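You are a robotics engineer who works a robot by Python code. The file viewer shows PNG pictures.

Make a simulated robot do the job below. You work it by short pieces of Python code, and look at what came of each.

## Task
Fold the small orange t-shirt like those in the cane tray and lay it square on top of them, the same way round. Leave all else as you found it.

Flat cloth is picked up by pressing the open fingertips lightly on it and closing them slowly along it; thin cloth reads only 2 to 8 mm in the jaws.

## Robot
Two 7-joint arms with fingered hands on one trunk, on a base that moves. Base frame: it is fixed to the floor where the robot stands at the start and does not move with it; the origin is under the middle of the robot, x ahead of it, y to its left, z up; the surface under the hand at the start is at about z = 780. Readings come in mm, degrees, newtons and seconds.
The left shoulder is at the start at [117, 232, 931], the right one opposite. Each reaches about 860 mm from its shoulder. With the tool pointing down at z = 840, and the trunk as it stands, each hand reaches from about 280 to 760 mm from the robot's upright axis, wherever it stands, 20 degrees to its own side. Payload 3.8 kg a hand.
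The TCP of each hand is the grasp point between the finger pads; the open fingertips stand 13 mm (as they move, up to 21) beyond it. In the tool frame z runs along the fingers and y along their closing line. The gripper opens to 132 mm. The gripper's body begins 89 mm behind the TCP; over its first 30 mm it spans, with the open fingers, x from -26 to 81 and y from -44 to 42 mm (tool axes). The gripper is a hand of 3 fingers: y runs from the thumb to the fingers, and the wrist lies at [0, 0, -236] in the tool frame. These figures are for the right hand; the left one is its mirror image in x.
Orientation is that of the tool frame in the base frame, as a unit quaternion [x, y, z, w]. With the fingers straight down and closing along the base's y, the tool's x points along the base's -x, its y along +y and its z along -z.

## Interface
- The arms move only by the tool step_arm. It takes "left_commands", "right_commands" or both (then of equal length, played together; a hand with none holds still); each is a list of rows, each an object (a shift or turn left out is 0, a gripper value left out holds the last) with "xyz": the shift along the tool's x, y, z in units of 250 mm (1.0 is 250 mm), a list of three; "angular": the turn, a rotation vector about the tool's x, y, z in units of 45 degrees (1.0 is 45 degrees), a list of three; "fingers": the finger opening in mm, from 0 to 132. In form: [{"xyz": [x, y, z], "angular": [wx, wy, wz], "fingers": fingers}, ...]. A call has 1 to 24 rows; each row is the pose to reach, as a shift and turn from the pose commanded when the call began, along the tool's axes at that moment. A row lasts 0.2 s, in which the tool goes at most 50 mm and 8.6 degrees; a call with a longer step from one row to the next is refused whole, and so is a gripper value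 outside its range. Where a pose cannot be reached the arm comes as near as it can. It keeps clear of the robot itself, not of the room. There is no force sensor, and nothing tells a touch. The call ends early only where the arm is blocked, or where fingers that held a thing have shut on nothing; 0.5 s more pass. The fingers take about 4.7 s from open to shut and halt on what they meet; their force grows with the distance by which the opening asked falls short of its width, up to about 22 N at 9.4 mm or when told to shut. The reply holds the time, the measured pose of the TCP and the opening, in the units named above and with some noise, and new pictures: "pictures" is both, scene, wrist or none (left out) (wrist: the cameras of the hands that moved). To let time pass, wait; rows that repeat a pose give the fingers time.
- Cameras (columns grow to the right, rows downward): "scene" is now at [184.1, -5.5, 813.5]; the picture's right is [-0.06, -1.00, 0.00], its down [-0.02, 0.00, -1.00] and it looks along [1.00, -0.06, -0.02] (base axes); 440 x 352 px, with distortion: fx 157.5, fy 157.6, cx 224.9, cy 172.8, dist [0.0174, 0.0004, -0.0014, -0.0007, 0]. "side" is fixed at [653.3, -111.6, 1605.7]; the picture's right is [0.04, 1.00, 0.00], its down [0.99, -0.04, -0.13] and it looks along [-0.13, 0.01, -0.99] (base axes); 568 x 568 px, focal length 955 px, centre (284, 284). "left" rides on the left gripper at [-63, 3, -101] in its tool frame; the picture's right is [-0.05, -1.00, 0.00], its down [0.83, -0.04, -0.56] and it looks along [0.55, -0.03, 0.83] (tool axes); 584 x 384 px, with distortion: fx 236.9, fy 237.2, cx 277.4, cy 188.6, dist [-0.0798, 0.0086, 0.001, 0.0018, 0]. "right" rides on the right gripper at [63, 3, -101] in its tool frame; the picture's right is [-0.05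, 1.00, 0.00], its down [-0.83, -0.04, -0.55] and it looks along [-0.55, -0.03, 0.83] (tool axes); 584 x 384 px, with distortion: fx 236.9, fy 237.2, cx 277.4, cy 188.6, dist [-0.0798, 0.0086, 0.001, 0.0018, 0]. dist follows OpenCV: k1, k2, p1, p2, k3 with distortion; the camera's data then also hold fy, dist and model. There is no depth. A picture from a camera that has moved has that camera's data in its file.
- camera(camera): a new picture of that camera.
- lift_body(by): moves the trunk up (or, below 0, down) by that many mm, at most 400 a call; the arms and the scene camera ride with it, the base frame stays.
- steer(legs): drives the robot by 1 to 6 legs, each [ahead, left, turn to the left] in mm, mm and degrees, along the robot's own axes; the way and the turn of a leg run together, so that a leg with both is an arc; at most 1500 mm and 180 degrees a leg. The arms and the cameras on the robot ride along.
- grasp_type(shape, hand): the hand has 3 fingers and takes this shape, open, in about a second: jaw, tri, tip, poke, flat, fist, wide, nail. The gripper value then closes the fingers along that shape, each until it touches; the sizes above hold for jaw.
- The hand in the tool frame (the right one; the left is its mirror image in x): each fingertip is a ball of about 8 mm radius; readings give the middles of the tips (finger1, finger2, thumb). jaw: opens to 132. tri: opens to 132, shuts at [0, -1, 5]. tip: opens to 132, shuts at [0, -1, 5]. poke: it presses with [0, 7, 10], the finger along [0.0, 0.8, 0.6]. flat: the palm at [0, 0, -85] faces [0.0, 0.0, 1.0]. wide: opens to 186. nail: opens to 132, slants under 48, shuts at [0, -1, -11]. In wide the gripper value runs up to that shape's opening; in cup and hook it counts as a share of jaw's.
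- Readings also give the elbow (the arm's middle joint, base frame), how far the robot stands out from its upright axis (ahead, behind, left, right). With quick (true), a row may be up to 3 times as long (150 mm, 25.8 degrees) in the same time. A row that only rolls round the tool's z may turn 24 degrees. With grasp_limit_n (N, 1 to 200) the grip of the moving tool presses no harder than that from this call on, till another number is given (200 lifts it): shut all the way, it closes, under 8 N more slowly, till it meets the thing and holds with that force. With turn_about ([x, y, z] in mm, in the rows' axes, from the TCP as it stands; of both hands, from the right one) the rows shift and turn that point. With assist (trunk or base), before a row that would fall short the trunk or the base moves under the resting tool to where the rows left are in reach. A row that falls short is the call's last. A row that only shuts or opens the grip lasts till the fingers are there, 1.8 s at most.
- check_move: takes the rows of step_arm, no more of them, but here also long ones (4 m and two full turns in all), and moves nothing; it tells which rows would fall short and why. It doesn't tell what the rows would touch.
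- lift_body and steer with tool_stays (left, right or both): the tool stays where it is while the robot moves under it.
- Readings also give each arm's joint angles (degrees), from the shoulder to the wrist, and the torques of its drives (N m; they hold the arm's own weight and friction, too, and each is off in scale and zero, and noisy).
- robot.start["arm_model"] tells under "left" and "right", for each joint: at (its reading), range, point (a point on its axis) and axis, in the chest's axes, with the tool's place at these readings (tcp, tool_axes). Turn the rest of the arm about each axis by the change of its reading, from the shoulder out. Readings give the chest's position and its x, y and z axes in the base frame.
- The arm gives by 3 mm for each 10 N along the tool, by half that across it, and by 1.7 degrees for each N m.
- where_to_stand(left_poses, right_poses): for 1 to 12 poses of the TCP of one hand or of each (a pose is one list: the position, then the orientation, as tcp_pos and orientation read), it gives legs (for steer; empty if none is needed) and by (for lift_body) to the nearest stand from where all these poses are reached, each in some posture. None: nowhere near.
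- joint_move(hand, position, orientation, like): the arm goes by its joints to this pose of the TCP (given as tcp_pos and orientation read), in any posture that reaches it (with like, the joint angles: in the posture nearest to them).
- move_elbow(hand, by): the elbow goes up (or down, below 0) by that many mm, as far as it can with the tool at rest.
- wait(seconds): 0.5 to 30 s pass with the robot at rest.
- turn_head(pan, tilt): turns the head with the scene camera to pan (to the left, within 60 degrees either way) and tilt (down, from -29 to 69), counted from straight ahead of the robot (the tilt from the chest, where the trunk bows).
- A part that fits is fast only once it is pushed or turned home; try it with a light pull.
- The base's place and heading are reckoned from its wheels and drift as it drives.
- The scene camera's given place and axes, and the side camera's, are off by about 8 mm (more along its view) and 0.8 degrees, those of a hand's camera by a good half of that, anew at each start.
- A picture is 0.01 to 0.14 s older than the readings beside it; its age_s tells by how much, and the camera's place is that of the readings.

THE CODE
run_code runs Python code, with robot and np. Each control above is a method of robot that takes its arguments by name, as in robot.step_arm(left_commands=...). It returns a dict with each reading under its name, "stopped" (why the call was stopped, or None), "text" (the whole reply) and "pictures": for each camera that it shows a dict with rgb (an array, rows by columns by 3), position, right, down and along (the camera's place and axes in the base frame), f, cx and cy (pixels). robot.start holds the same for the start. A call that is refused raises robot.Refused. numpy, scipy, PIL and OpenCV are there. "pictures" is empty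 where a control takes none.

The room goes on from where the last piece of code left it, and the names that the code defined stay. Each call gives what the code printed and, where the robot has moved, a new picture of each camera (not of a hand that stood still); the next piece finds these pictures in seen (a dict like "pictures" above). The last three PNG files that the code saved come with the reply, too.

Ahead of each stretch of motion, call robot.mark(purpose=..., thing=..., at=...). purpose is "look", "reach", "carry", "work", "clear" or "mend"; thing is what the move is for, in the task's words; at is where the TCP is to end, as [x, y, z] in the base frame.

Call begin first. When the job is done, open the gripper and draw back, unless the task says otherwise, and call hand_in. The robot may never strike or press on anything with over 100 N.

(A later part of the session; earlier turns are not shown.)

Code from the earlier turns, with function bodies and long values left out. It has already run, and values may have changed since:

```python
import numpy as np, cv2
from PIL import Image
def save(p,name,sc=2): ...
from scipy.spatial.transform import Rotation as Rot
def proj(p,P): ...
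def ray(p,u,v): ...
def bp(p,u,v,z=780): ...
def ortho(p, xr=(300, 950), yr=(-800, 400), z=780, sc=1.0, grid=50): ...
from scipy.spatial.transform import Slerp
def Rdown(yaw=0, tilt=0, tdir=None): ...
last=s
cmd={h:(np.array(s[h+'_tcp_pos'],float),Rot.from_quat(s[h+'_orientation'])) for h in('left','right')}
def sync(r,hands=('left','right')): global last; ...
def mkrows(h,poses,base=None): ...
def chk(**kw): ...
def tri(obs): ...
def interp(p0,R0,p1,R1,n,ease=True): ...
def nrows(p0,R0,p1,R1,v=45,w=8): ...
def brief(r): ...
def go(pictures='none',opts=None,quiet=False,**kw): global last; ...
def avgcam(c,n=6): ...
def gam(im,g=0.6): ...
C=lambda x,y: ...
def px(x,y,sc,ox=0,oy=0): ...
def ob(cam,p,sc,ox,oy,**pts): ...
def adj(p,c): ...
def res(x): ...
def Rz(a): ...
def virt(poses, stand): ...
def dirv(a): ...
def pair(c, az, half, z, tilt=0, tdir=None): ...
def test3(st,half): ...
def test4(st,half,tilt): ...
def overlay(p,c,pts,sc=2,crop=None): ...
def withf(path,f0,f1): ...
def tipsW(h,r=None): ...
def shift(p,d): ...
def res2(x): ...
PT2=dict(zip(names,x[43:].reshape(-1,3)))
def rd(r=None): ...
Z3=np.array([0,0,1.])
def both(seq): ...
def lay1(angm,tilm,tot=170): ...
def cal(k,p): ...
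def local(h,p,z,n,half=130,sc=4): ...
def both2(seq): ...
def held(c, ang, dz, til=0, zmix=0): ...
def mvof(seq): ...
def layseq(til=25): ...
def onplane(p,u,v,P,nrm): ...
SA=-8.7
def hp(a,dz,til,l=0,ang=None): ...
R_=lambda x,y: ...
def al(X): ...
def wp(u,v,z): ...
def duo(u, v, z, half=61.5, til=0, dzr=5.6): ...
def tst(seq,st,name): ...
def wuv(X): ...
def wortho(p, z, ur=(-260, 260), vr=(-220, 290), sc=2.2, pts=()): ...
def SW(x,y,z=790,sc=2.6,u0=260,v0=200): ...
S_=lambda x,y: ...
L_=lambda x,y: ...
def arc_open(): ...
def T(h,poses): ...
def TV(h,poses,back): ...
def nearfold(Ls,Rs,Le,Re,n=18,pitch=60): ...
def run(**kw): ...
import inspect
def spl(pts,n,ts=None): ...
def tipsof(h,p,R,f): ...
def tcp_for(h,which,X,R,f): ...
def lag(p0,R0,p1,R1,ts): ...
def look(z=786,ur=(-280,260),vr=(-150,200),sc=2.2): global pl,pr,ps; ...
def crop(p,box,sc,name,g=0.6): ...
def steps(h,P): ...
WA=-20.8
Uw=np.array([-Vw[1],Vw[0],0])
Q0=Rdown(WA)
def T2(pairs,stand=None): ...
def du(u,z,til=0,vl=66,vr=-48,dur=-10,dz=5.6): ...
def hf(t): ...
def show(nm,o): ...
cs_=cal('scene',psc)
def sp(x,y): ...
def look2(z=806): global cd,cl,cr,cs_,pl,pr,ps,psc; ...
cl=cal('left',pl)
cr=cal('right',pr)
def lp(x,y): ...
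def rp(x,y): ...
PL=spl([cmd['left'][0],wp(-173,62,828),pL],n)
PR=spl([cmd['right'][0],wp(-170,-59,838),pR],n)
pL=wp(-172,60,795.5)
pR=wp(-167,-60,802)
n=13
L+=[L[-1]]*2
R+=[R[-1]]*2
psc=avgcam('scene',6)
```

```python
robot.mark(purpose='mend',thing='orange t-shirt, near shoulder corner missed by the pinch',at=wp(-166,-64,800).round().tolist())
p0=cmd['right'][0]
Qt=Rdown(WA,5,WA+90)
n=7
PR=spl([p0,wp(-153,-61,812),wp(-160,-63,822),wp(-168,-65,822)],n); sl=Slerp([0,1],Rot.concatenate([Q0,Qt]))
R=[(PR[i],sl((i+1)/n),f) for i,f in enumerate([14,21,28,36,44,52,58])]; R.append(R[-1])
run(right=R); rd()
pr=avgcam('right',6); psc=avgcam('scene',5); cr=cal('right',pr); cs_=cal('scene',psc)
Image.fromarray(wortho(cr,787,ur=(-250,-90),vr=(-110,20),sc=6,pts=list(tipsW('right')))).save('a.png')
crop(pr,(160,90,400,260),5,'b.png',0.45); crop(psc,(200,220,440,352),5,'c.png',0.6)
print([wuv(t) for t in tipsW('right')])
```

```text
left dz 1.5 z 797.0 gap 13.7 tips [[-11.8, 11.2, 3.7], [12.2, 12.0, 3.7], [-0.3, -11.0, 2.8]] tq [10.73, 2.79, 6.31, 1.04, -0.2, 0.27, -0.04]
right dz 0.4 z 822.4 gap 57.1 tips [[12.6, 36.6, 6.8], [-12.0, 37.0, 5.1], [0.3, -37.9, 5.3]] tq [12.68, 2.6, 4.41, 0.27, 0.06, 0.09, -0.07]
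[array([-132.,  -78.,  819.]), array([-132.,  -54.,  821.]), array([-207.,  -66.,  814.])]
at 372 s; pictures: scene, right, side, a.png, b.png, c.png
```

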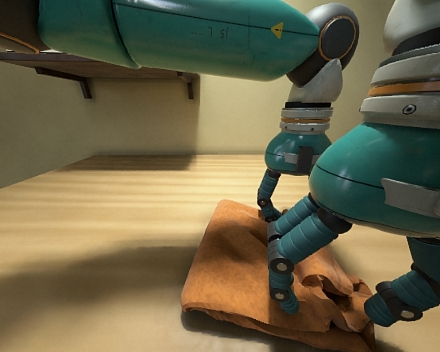

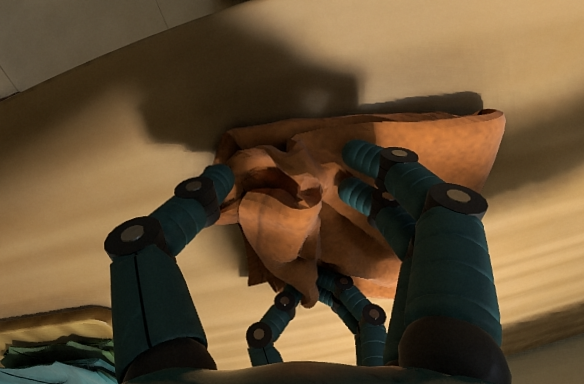

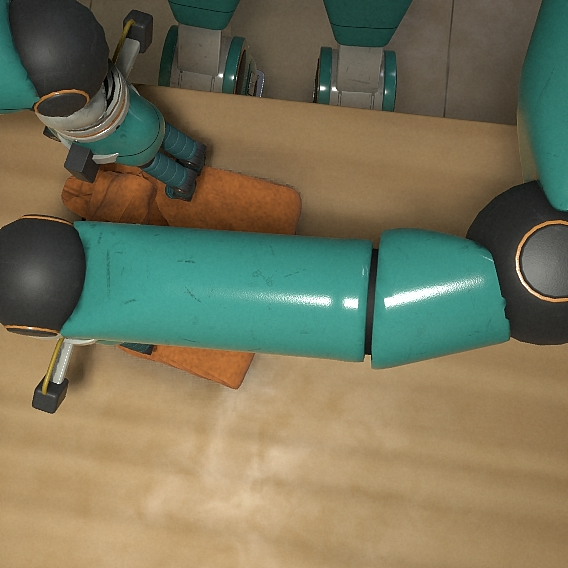

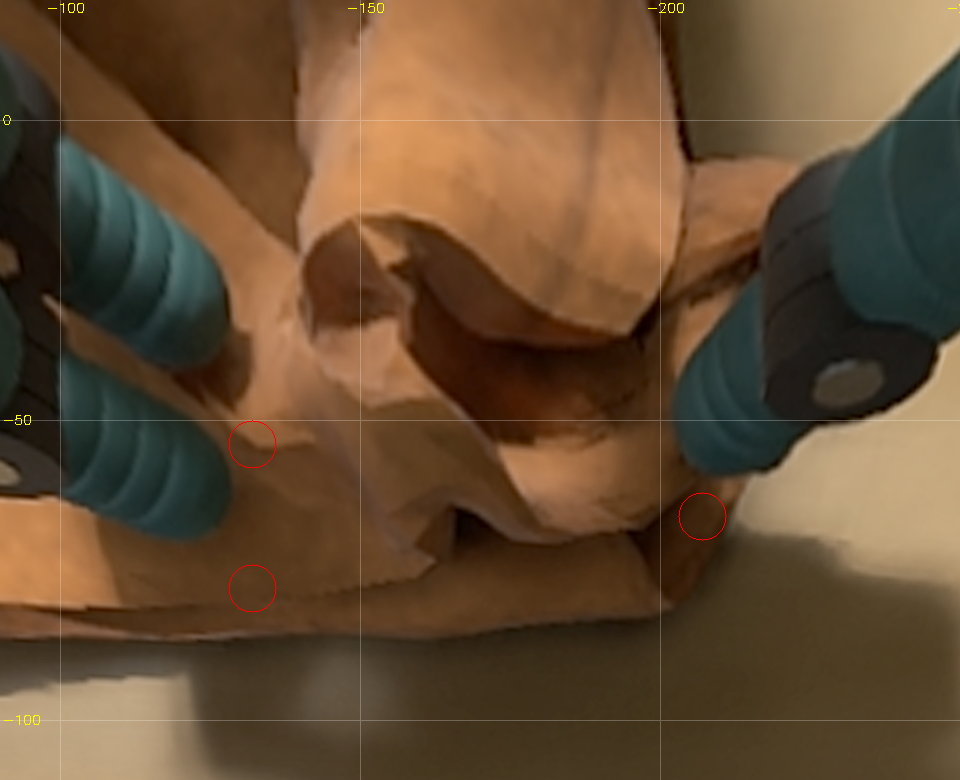

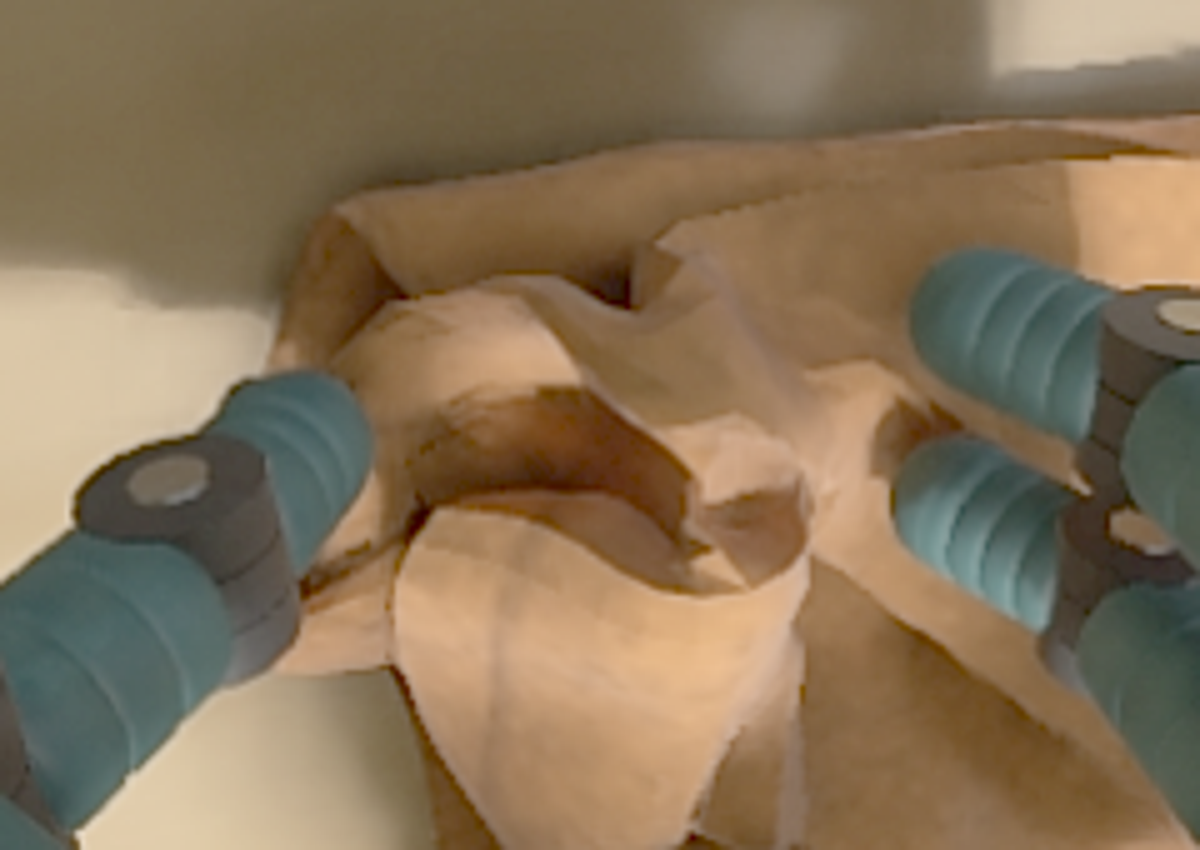

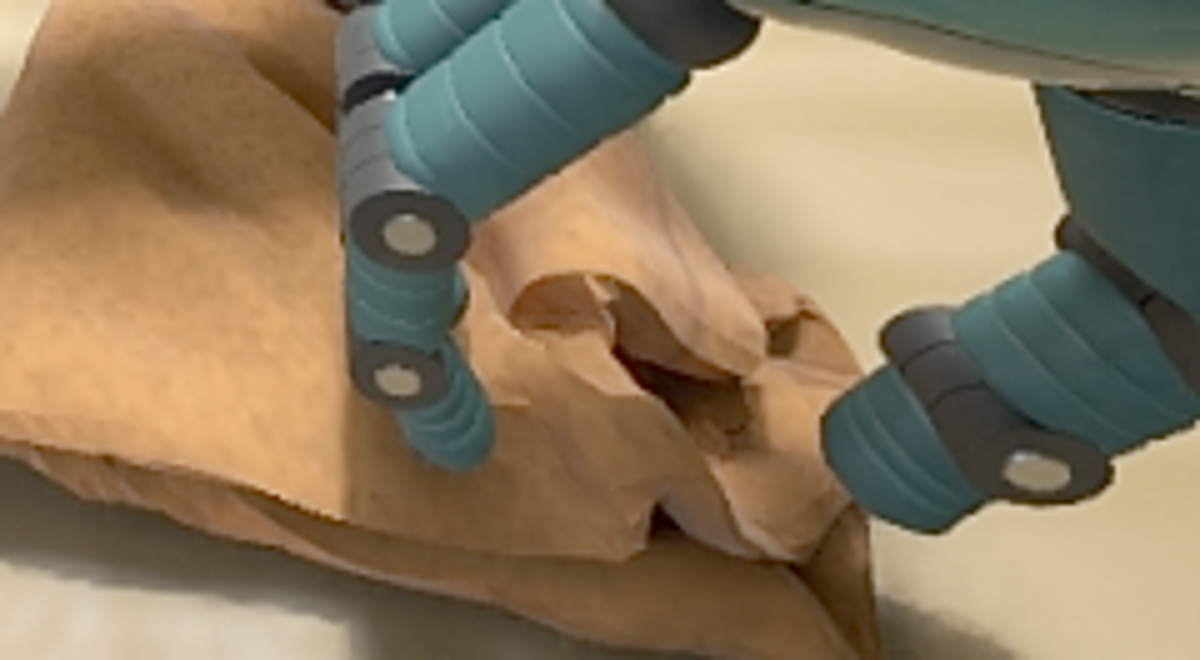

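```python
def rpose(uf,zt,zf,f,cap=13,v=-65):
    sp_=max(f,14)+17
    th=min(cap,np.degrees(np.arcsin((zf-zt+1)/sp_)))
    Q=Rdown(WA,th,WA+90); g=max(f,14)
    p=tcp_for('right','fingers',wp(uf,v,zf),Q,g); p[2]+=zt-tipsof('right',p,Q,g)[2][2]
    return (p,Q,f)
P0=rpose(-130,790.6,800,57)
R=withf(interp(*cmd['right'],P0[0],P0[1],4),57,57)
n=14
for i in range(1,n+1):
    f=57*(1-i/n); R.append(rpose(-130-6*min(1,(57-f)/43),790.6,800,f))
R+=[R[-1]]*2
print([wuv(t) for t in tipsof('right',*P0)],[wuv(t) for t in tipsof('right',R[-1][0],R[-1][1],14)])
run(right=R); rd()
pr=avgcam('right',6); psc=avgcam('scene',5); cr=cal('right',pr); cs_=cal('scene',psc)
crop(pr,(160,90,400,260),5,'b.png',0.45); crop(psc,(200,220,440,352),5,'c.png',0.6)
print([wuv(t) for t in tipsW('right')])
```

```text
[array([-130.,  -77.,  800.]), array([-130.,  -53.,  800.]), array([-203.,  -65.,  791.])] [array([-136.,  -77.,  797.]), array([-136.,  -53.,  797.]), array([-166.,  -65.,  791.])]
left dz 1.3 z 796.8 gap 13.7 tips [[-11.8, 11.2, 3.7], [12.2, 12.0, 3.7], [-0.3, -11.0, 2.8]] tq [11.04, 2.75, 6.36, 0.63, -0.15, 0.18, -0.01]
right dz 2.1 z 800.2 gap 14.3 tips [[12.1, 11.3, 3.5], [-11.7, 12.3, 4.0], [0.0, -9.9, 0.7]] tq [10.65, 2.13, 2.87, 0.59, 0.1, 0.02, -0.01]
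[array([-141.,  -78.,  799.]), array([-140.,  -54.,  799.]), array([-162.,  -65.,  797.])]
at 377 s; pictures: scene, right, side, b.png, c.png
```

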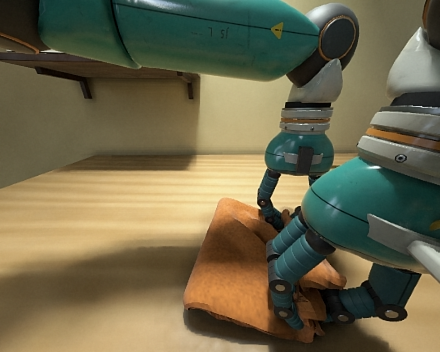

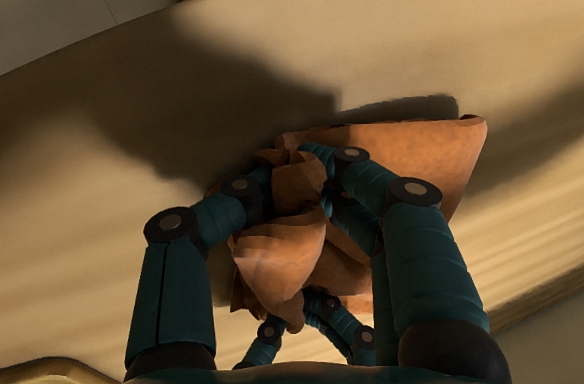

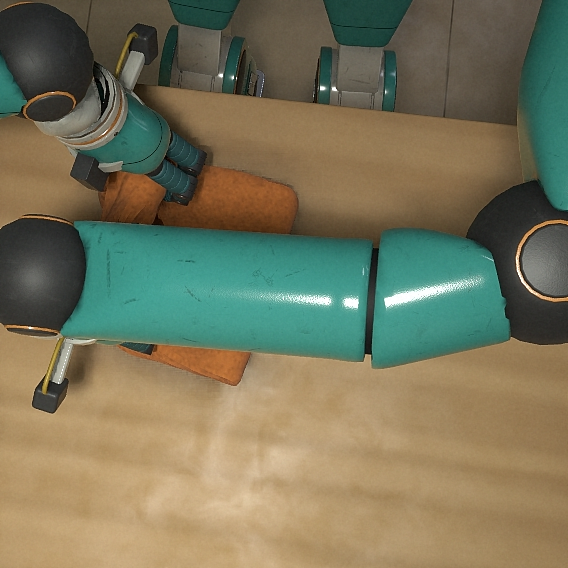

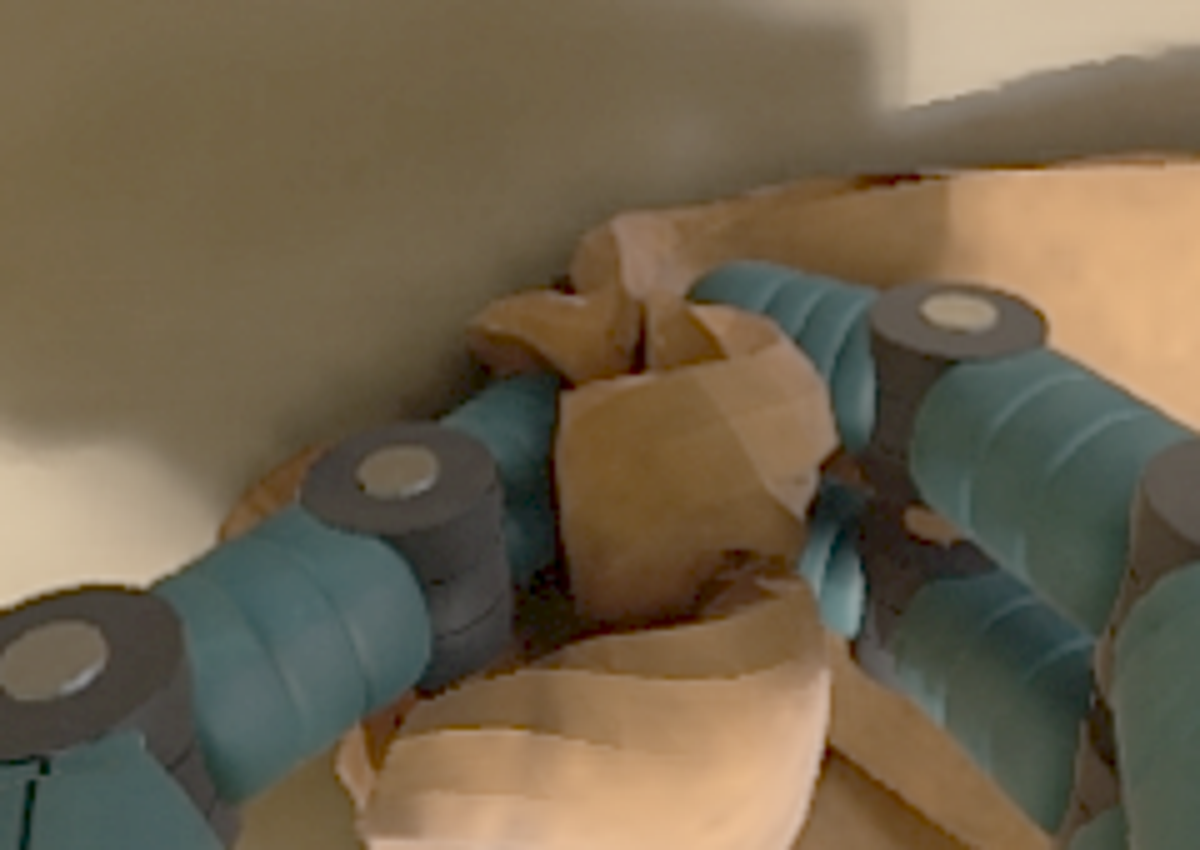

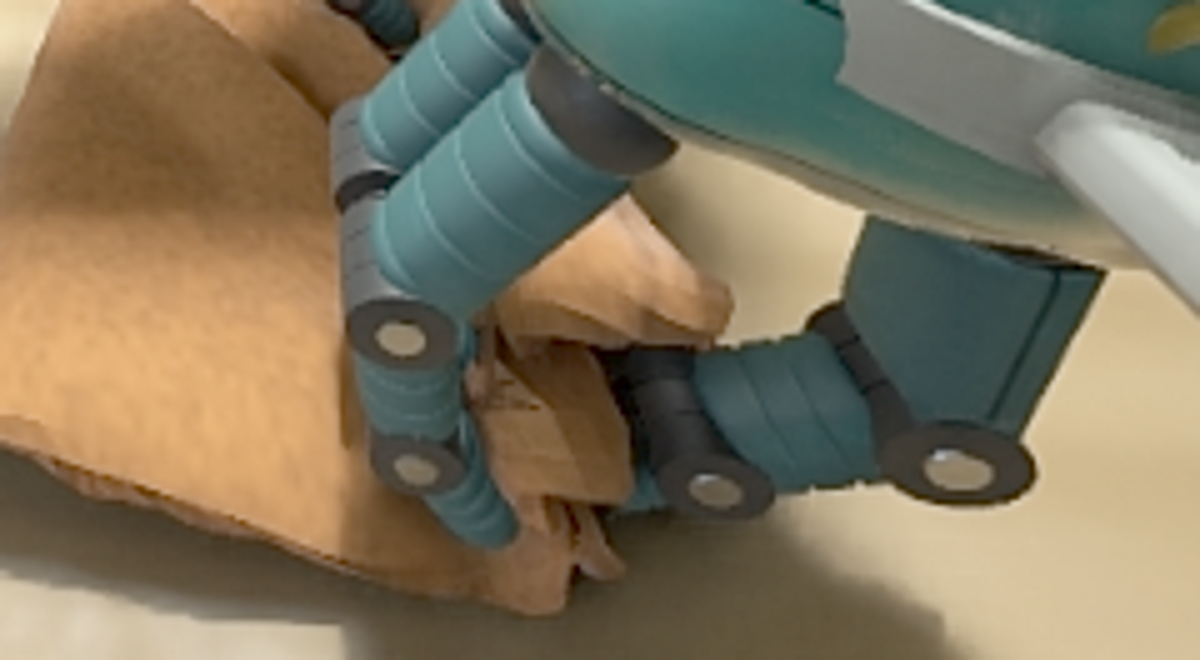

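```python
robot.mark(purpose='carry',thing='folded orange t-shirt, to the stack in the cane tray',at=[600,-618,845])
pl0,Rl0=cmd['left']; pr0,Rr0=cmd['right']; print(wuv(pl0),wuv(pr0))
n=7
PL=spl([pl0,wp(-149,60,825),wp(-128,60,865)],n); PR=spl([pr0,wp(-146,-65,829),wp(-125,-65,869)],n)
sl=Slerp([0,1],Rot.concatenate([Rr0,Q0]))
run(left=[(p,Q0,0) for p in PL],right=[(p,sl((i+1)/n),0) for i,p in enumerate(PR)]); rd()
look(800,(-270,130),(-140,140),2.8)
psc=avgcam('scene',6); crop(psc,(160,130,440,352),4,'a.png',0.6)
```

```text
[-155.   60.  796.] [-152.  -65.  798.]
left dz 0.0 z 865.0 gap 13.4 tips [[-11.8, 11.2, 3.7], [12.2, 12.0, 3.7], [-0.3, -11.0, 2.8]] tq [12.95, 3.76, 8.57, 0.77, -0.19, 0.02, -0.07]
right dz -0.1 z 868.9 gap 11.8 tips [[11.9, 10.5, 3.6], [-12.9, 10.4, 3.5], [-0.9, -9.5, 2.1]] tq [13.43, 2.64, 4.44, -0.63, -0.02, 0.0, 0.03]
[array([-117.,   72.,  861.]), array([-116.,   48.,  861.]), array([-139.,   61.,  862.])] [array([-115.,  -78.,  865.]), array([-115.,  -53.,  865.]), array([-135.,  -65.,  867.])]
at 379 s; pictures: scene, right, left, side, b.png, c.png, a.png
```

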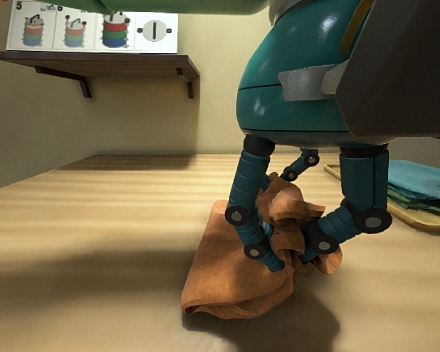

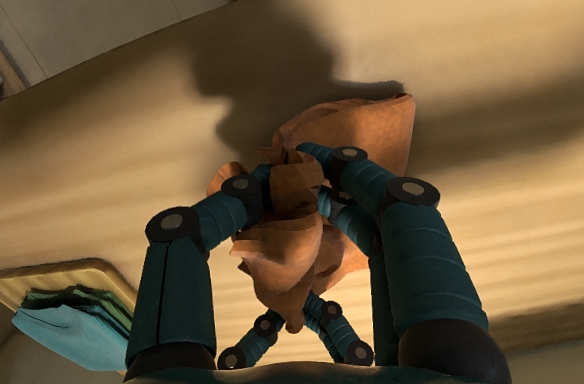

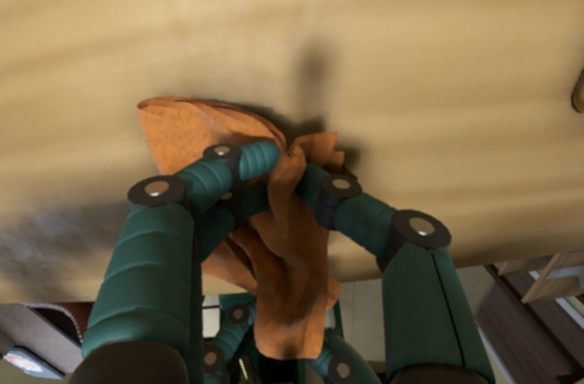

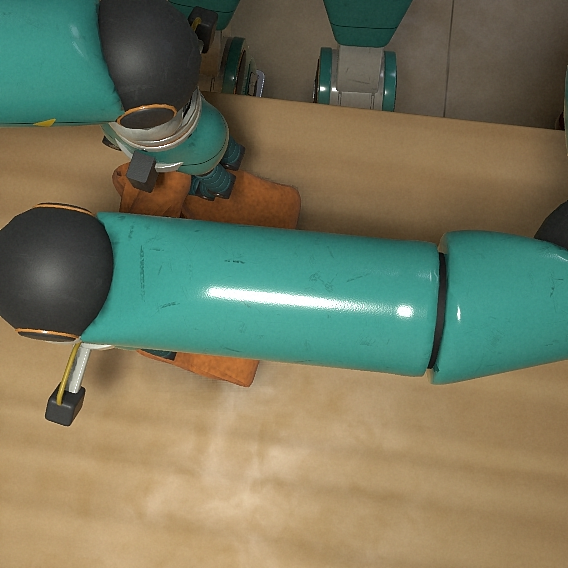

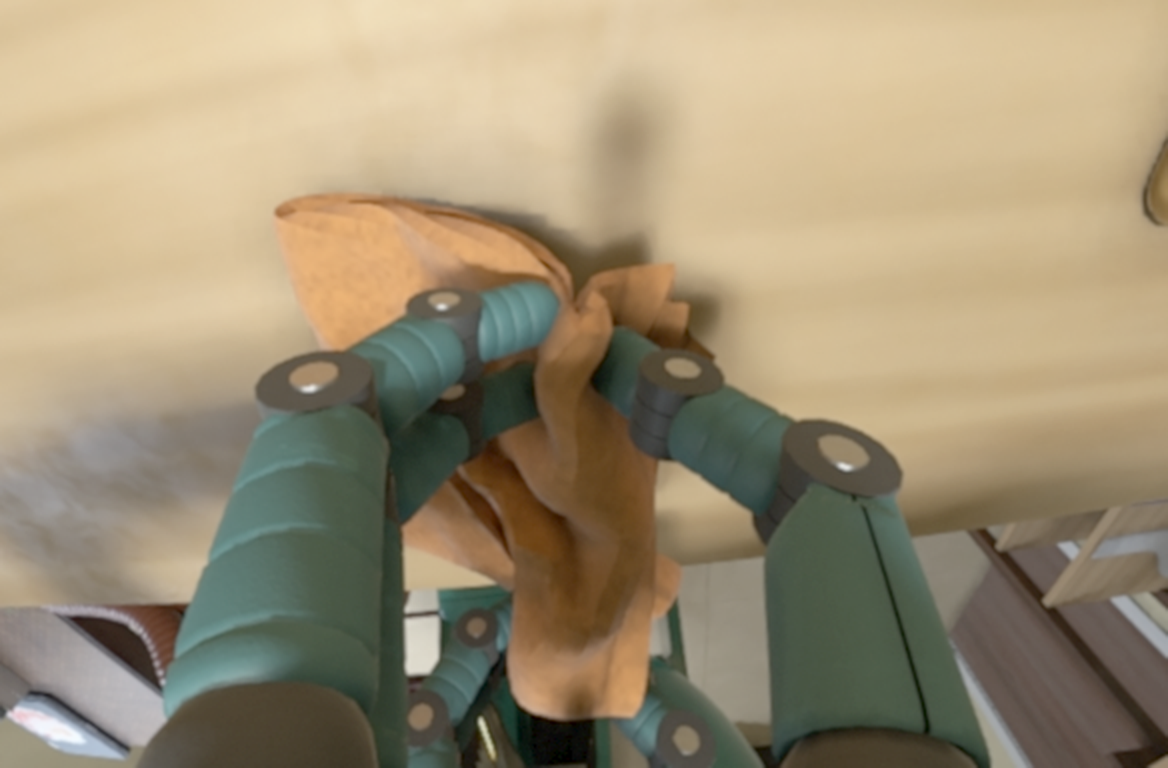

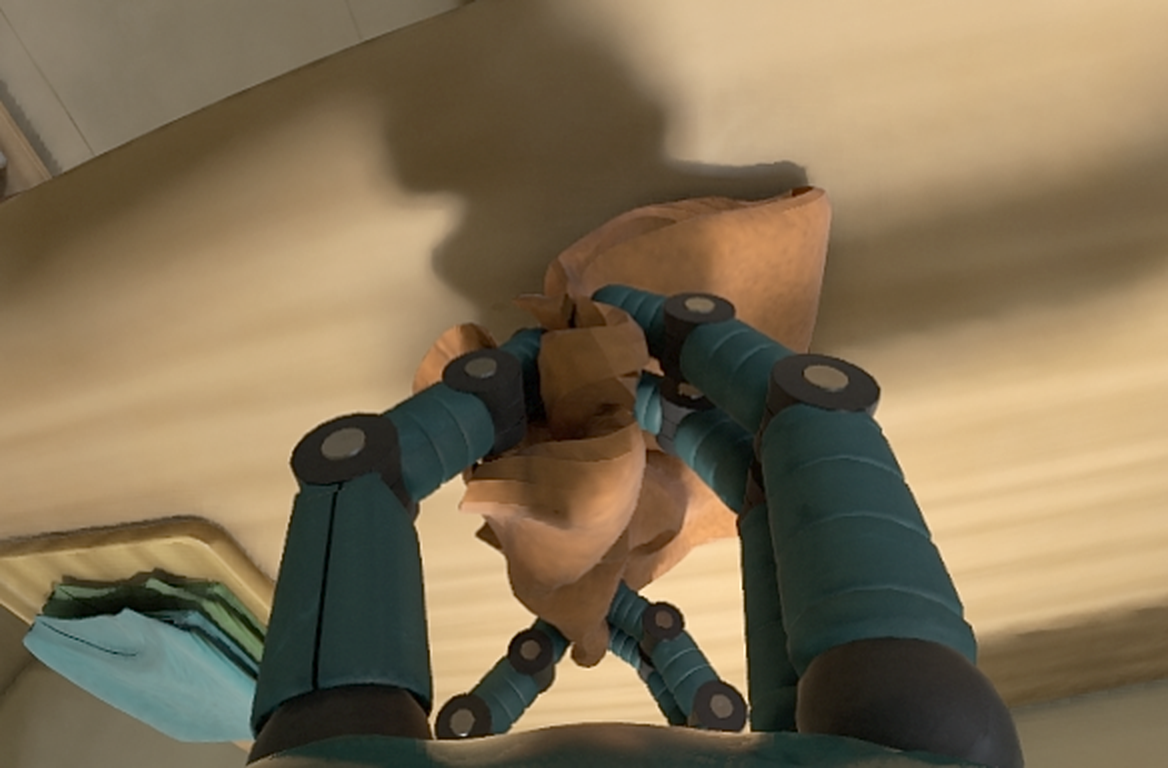

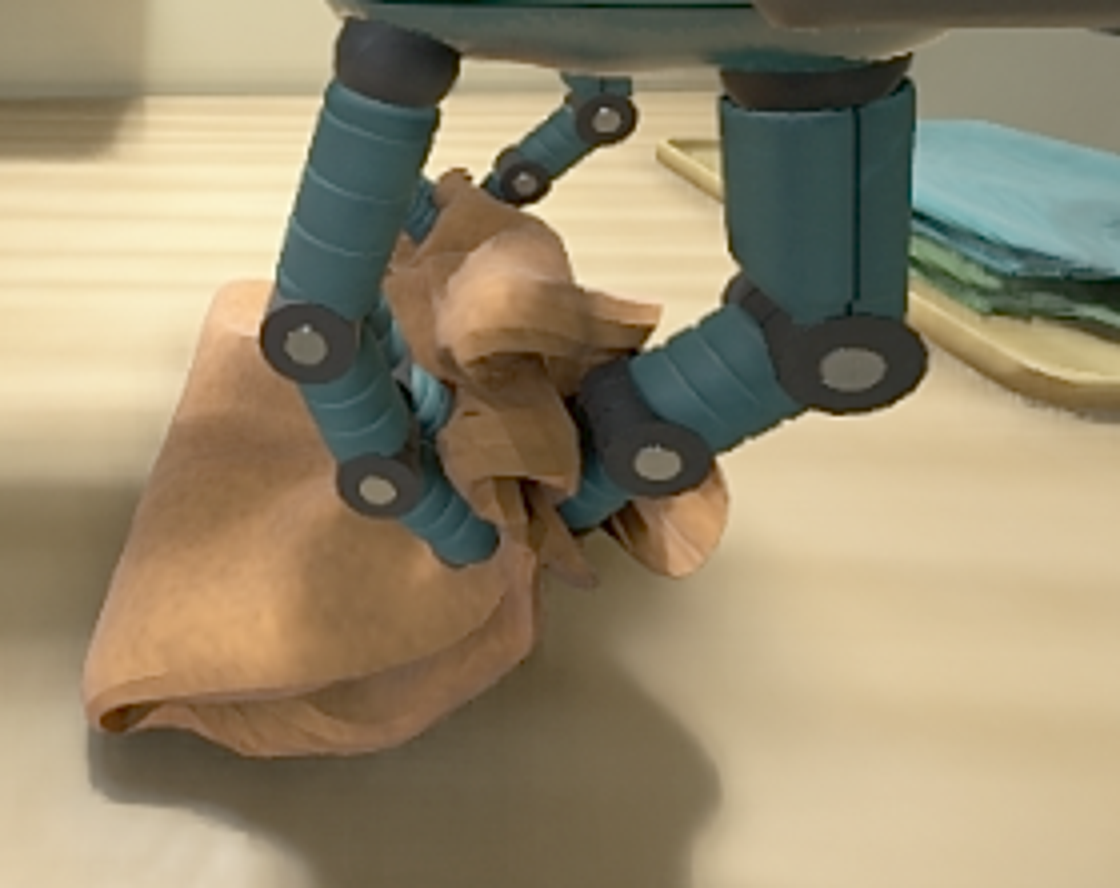

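```python
b=last['robot x, y, heading']; print(b,last['stands out'] if 'stands out' in last else [k for k in last.keys()])
HD=-8.7
def pair(mid,yaw,til=0,half=62.5,dz=4.0):
    # yaw: azimuth from the right hand to the left hand; til>0: fingers point toward the thumb side
    d=np.array([np.cos(np.radians(yaw)),np.sin(np.radians(yaw)),0]); Q=Rdown(yaw,til,yaw-90)
    return (np.asarray(mid,float)+half*d,Q,0),(np.asarray(mid,float)-half*d+Z3*dz,Q,0)
fw=np.array([np.cos(np.radians(b[2])),np.sin(np.radians(b[2])),0])
m0=(cmd['left'][0]+cmd['right'][0])/2-Z3*2
mC=np.array([b[0],b[1],1005])+fw*530
print(wuv(m0),wuv(mC),mC)
n=22
keys=[np.r_[m0,WA],np.r_[wp(-92,-2,905),WA],np.r_[wp(-55,2,955),WA+2],np.r_[wp(-58,30,995),WA+32],np.r_[(wp(-58,30,995)+mC)/2+Z3*4,WA+70],np.r_[mC,HD+90]]
P=spl(keys,n,[0,.15,.3,.53,.77,1])
seq=[pair(p[:3],p[3]) for p in P]
for i,s in enumerate(seq[:3]): seq[i]=(s[0],(s[1][0]+Uw*3*(1-(i+1)/3),s[1][1],0))
mv=mvof(seq); print(steps('left',mv['left'])); print(chk(**mv))
```

```text
[154.6, -90.1, -8.7] [520.0, 280.0, 310.0, 380.0]
[-127.   -3.  865.] [ -31.  138. 1005.] [ 678.50176001 -170.26823473 1005.        ]
[(11, 0.1), (11, 0.1), (13, 0.0), (16, 0.1), (19, 0.2), (21, 0.1), (21, 1.4), (18, 3.6), (14, 5.9), (11, 7.6), (10, 8.7), (10, 9.0), (11, 8.8), (11, 8.5), (10, 8.1), (9, 7.6), (7, 7.0), (6, 6.4), (5, 5.8), (4, 5.2), (3, 4.6), (3, 4.0)]
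every row is in reach
left fingertips at the last pose, as now bent (base frame): [[679.0, -95.0, 1001.0], [675.0, -119.0, 1001.0], [699.0, -110.0, 1003.0]]
right fingertips at the last pose, as now bent (base frame): [[656.0, -242.0, 1005.0], [659.0, -219.0, 1005.0], [678.0, -234.0, 1007.0]]
at 379 s; pictures: scene, side
```

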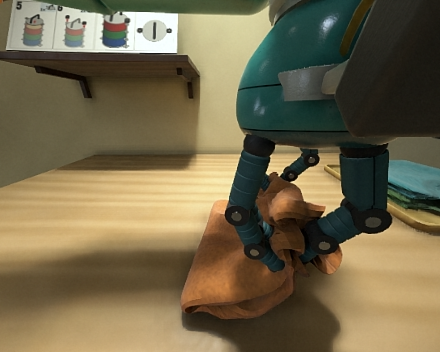

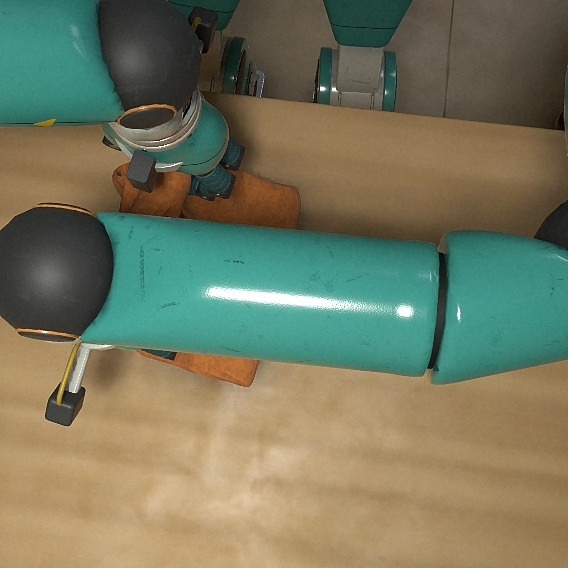

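```python
n=24
P=spl(keys,n,[0,.14,.28,.52,.77,1])
seq=[pair(p[:3],p[3]) for p in P]
for i,s in enumerate(seq[:3]): seq[i]=(s[0],(s[1][0]+Uw*3*(1-(i+1)/3),s[1][1],0))
mv=mvof(seq); st=steps('left',mv['left']); print(max(s[1] for s in st))
robot.mark(purpose='carry',thing='folded orange t-shirt, to the stack in the cane tray',at=[600,-618,845])
run(**mv); rd()
pl=avgcam('left',3); pr=avgcam('right',3); psc=avgcam('scene',6)
crop(psc,(120,0,330,200),5,'a.png',0.7); save(gam(pl['rgb'],0.6),'b.png'); save(gam(pr['rgb'],0.6),'c.png')
print(last['stands out'])
```

```text
7.9
left dz -0.1 z 1004.9 gap 13.2 tips [[-12.0, 11.2, 3.2], [12.2, 12.0, 3.7], [0.4, -10.0, 2.4]] tq [13.11, 3.73, 7.78, -1.04, -0.23, 0.07, 0.0]
right dz 0.1 z 1009.1 gap 10.9 tips [[12.4, 9.5, 3.1], [-12.9, 10.4, 3.5], [-0.8, -9.3, 1.4]] tq [17.37, 4.33, 5.86, -1.69, -0.11, 0.07, 0.0]
[590.0, 280.0, 390.0, 380.0]
at 385 s; pictures: scene, right, left, side, a.png, b.png, c.png
```

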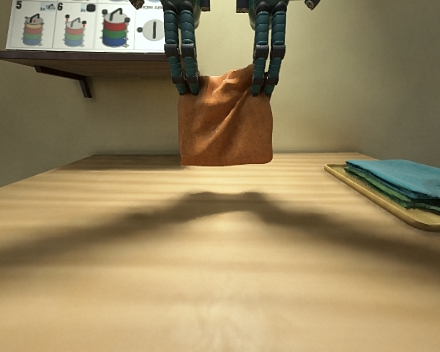

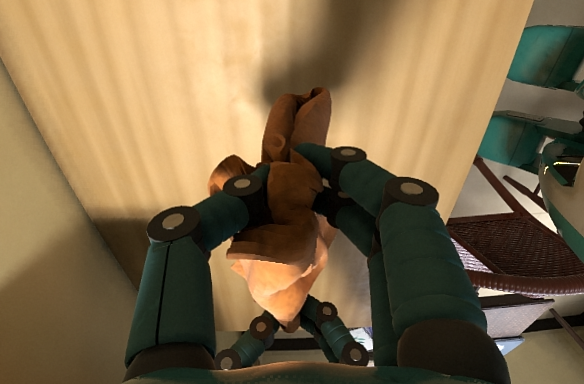

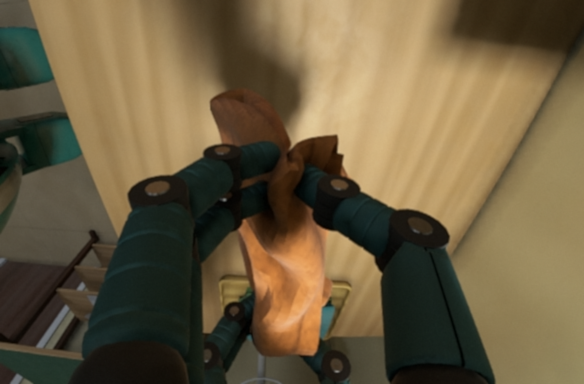

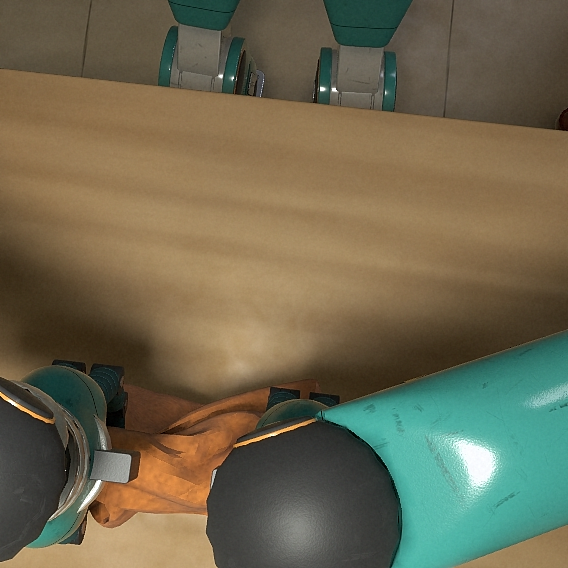

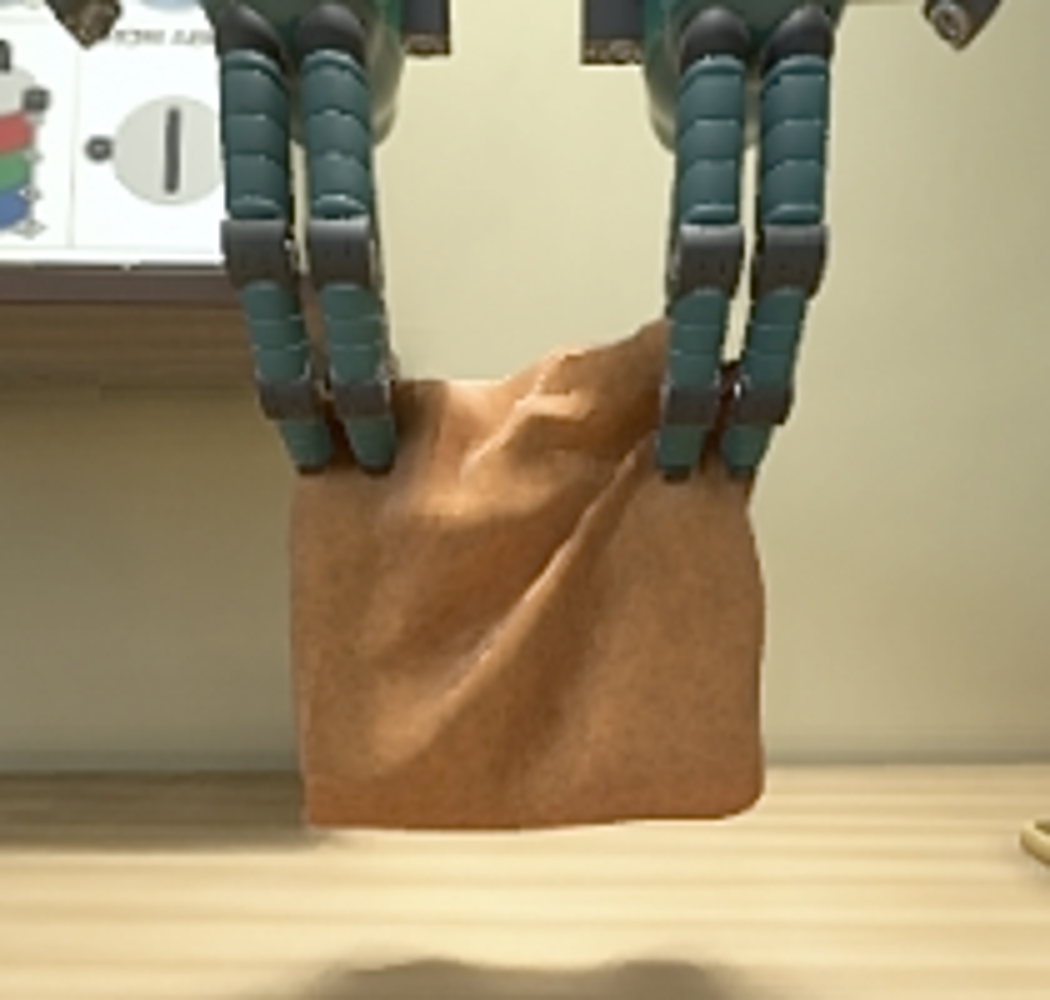

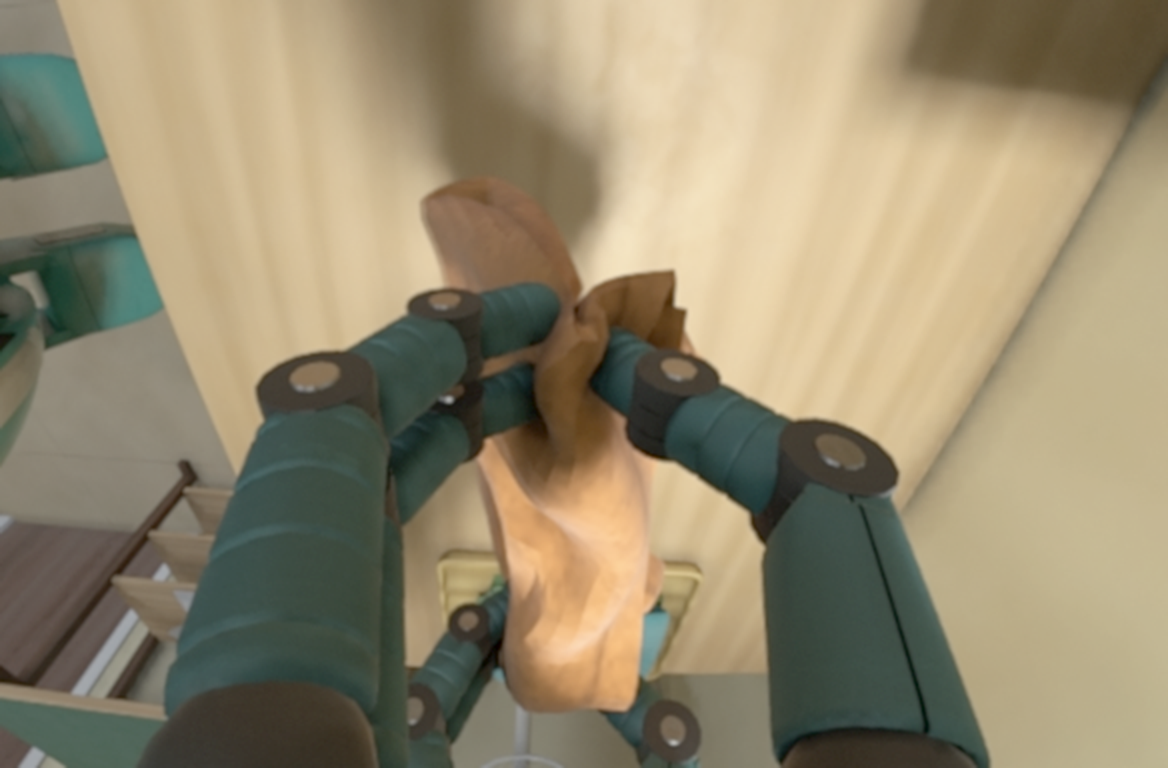

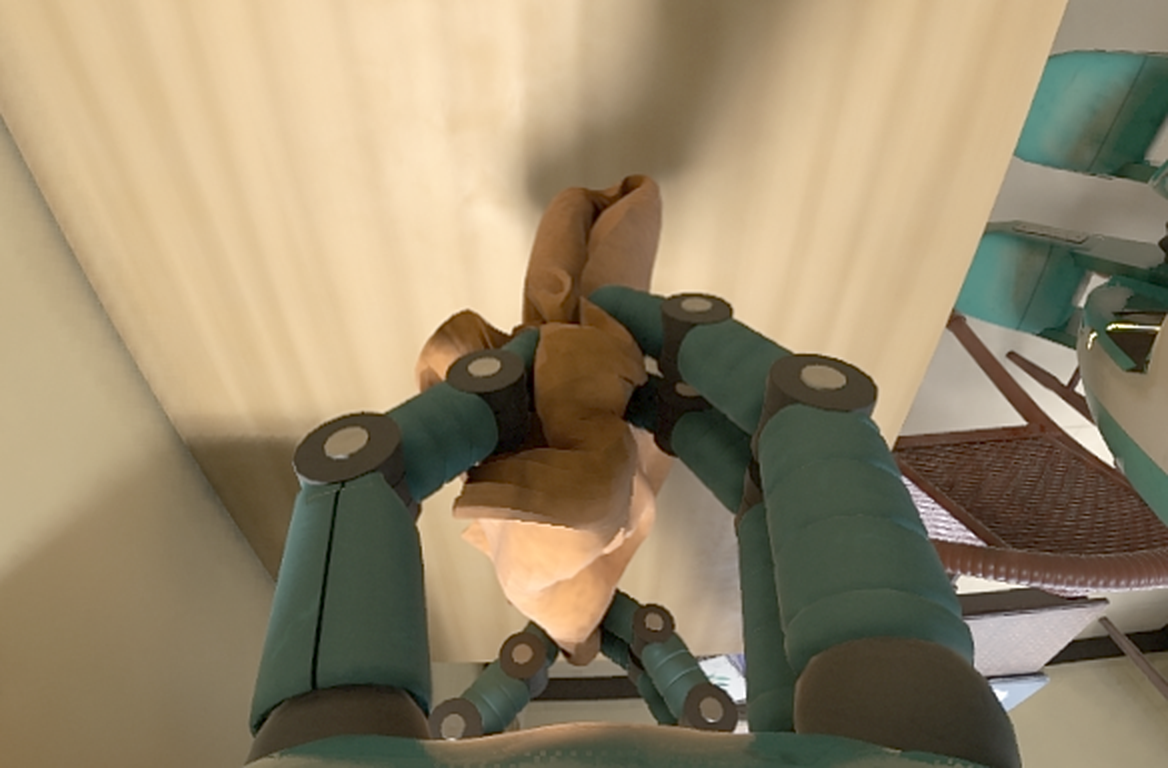

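```python
def fwd(d,z,l=0): 
    b=last['robot x, y, heading']; return np.array([b[0],b[1],z])+d*dirv_(b[2])+l*dirv_(b[2]+90)
def dirv_(a): return np.array([np.cos(np.radians(a)),np.sin(np.radians(a)),0])
def pp(d,z,til=0): s=pair(fwd(d,z),HD+90,til); return (s[0][:2],s[1][:2])
print(T2([pp(615,965),pp(600,940,10),pp(530,890,25),pp(480,850,35),pp(500,850,0),pp(440,850,-12),pp(370,850,-12),pp(370,920,0)]))
ps=avgcam('side',3); cd=cal('side',ps)
e1,e2=bp(cd,2,70,780),bp(cd,566,130,780); print(e1,e2,np.degrees(np.arctan2(*(e2-e1)[1::-1]))-90)
nrm=np.array([(e2-e1)[1],-(e2-e1)[0],0]); nrm/=np.linalg.norm(nrm)
for s in ([154.6,-90.1],[158.6,-546.5],[146,-550]): print(s,(e1-np.r_[s,780])@nrm)
```

```text
(8, ['every row is in reach'])
[ 339.11247528 -356.66631997  780.        ] [412.33076171 147.79746971 780.        ] -8.258289132875419
[154.6, -90.1] 220.88766030582653
[158.6, -546.5] 151.3737605486959
[146, -550] 163.3403810369808
at 385 s; pictures: scene, side
```

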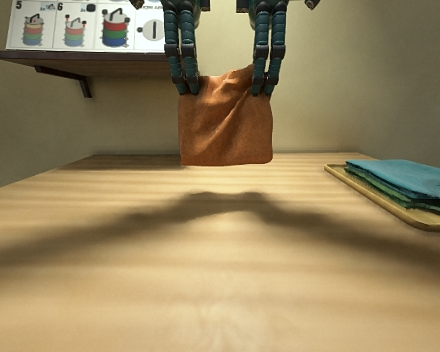

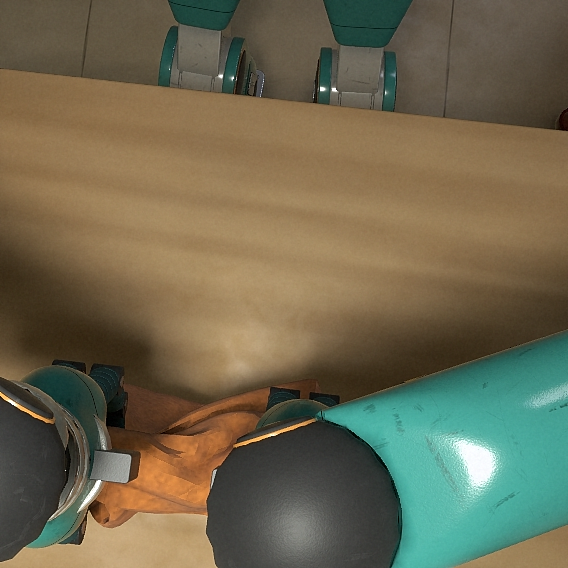

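```python
robot.mark(purpose='carry',thing='folded orange t-shirt, to the stack in the cane tray',at=[670,-631,1005])
r=robot.steer(legs=[[60,-457,0]]); print(r['stopped'],r['robot x, y, heading']); sync(r); rd()
pl=avgcam('left',6); pr=avgcam('right',6); psc=avgcam('scene',6)
cl=cal('left',pl); cr=cal('right',pr); cs_=cal('scene',psc)
crop(psc,(100,0,350,260),4,'a.png',0.7); save(gam(pl['rgb'],0.6),'b.png'); save(gam(pr['rgb'],0.6),'c.png')
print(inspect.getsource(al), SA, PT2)
```

```text
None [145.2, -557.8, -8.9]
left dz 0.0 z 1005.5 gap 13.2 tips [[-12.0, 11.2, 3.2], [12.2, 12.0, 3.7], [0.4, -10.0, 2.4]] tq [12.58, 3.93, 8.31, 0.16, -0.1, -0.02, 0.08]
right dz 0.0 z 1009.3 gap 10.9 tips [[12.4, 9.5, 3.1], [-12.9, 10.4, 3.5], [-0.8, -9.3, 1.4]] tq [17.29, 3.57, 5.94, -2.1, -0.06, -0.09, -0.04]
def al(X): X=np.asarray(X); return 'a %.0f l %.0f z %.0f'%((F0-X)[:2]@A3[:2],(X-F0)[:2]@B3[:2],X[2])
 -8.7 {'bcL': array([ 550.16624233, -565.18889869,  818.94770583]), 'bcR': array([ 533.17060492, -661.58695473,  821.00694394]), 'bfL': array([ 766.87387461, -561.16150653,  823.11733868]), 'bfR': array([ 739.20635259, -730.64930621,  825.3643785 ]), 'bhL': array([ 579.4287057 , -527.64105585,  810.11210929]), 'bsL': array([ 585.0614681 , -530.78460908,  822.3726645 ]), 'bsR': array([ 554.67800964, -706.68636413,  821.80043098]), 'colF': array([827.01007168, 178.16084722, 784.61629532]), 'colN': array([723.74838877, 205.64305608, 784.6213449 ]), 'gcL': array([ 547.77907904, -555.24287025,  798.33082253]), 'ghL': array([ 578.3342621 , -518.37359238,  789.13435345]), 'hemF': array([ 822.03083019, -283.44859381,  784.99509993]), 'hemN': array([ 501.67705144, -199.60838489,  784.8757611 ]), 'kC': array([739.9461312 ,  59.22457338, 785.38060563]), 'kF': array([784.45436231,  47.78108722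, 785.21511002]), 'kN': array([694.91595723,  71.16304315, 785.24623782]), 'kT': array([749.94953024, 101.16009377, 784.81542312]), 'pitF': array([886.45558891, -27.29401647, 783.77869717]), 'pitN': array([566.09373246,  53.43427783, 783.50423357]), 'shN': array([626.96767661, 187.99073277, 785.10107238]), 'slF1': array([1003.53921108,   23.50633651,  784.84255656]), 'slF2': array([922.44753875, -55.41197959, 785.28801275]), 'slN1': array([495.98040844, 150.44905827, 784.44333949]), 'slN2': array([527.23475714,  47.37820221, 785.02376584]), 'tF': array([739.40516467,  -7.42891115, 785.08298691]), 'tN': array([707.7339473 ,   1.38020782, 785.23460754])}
at 390 s; pictures: scene, right, left, side, a.png, b.png, c.png
```

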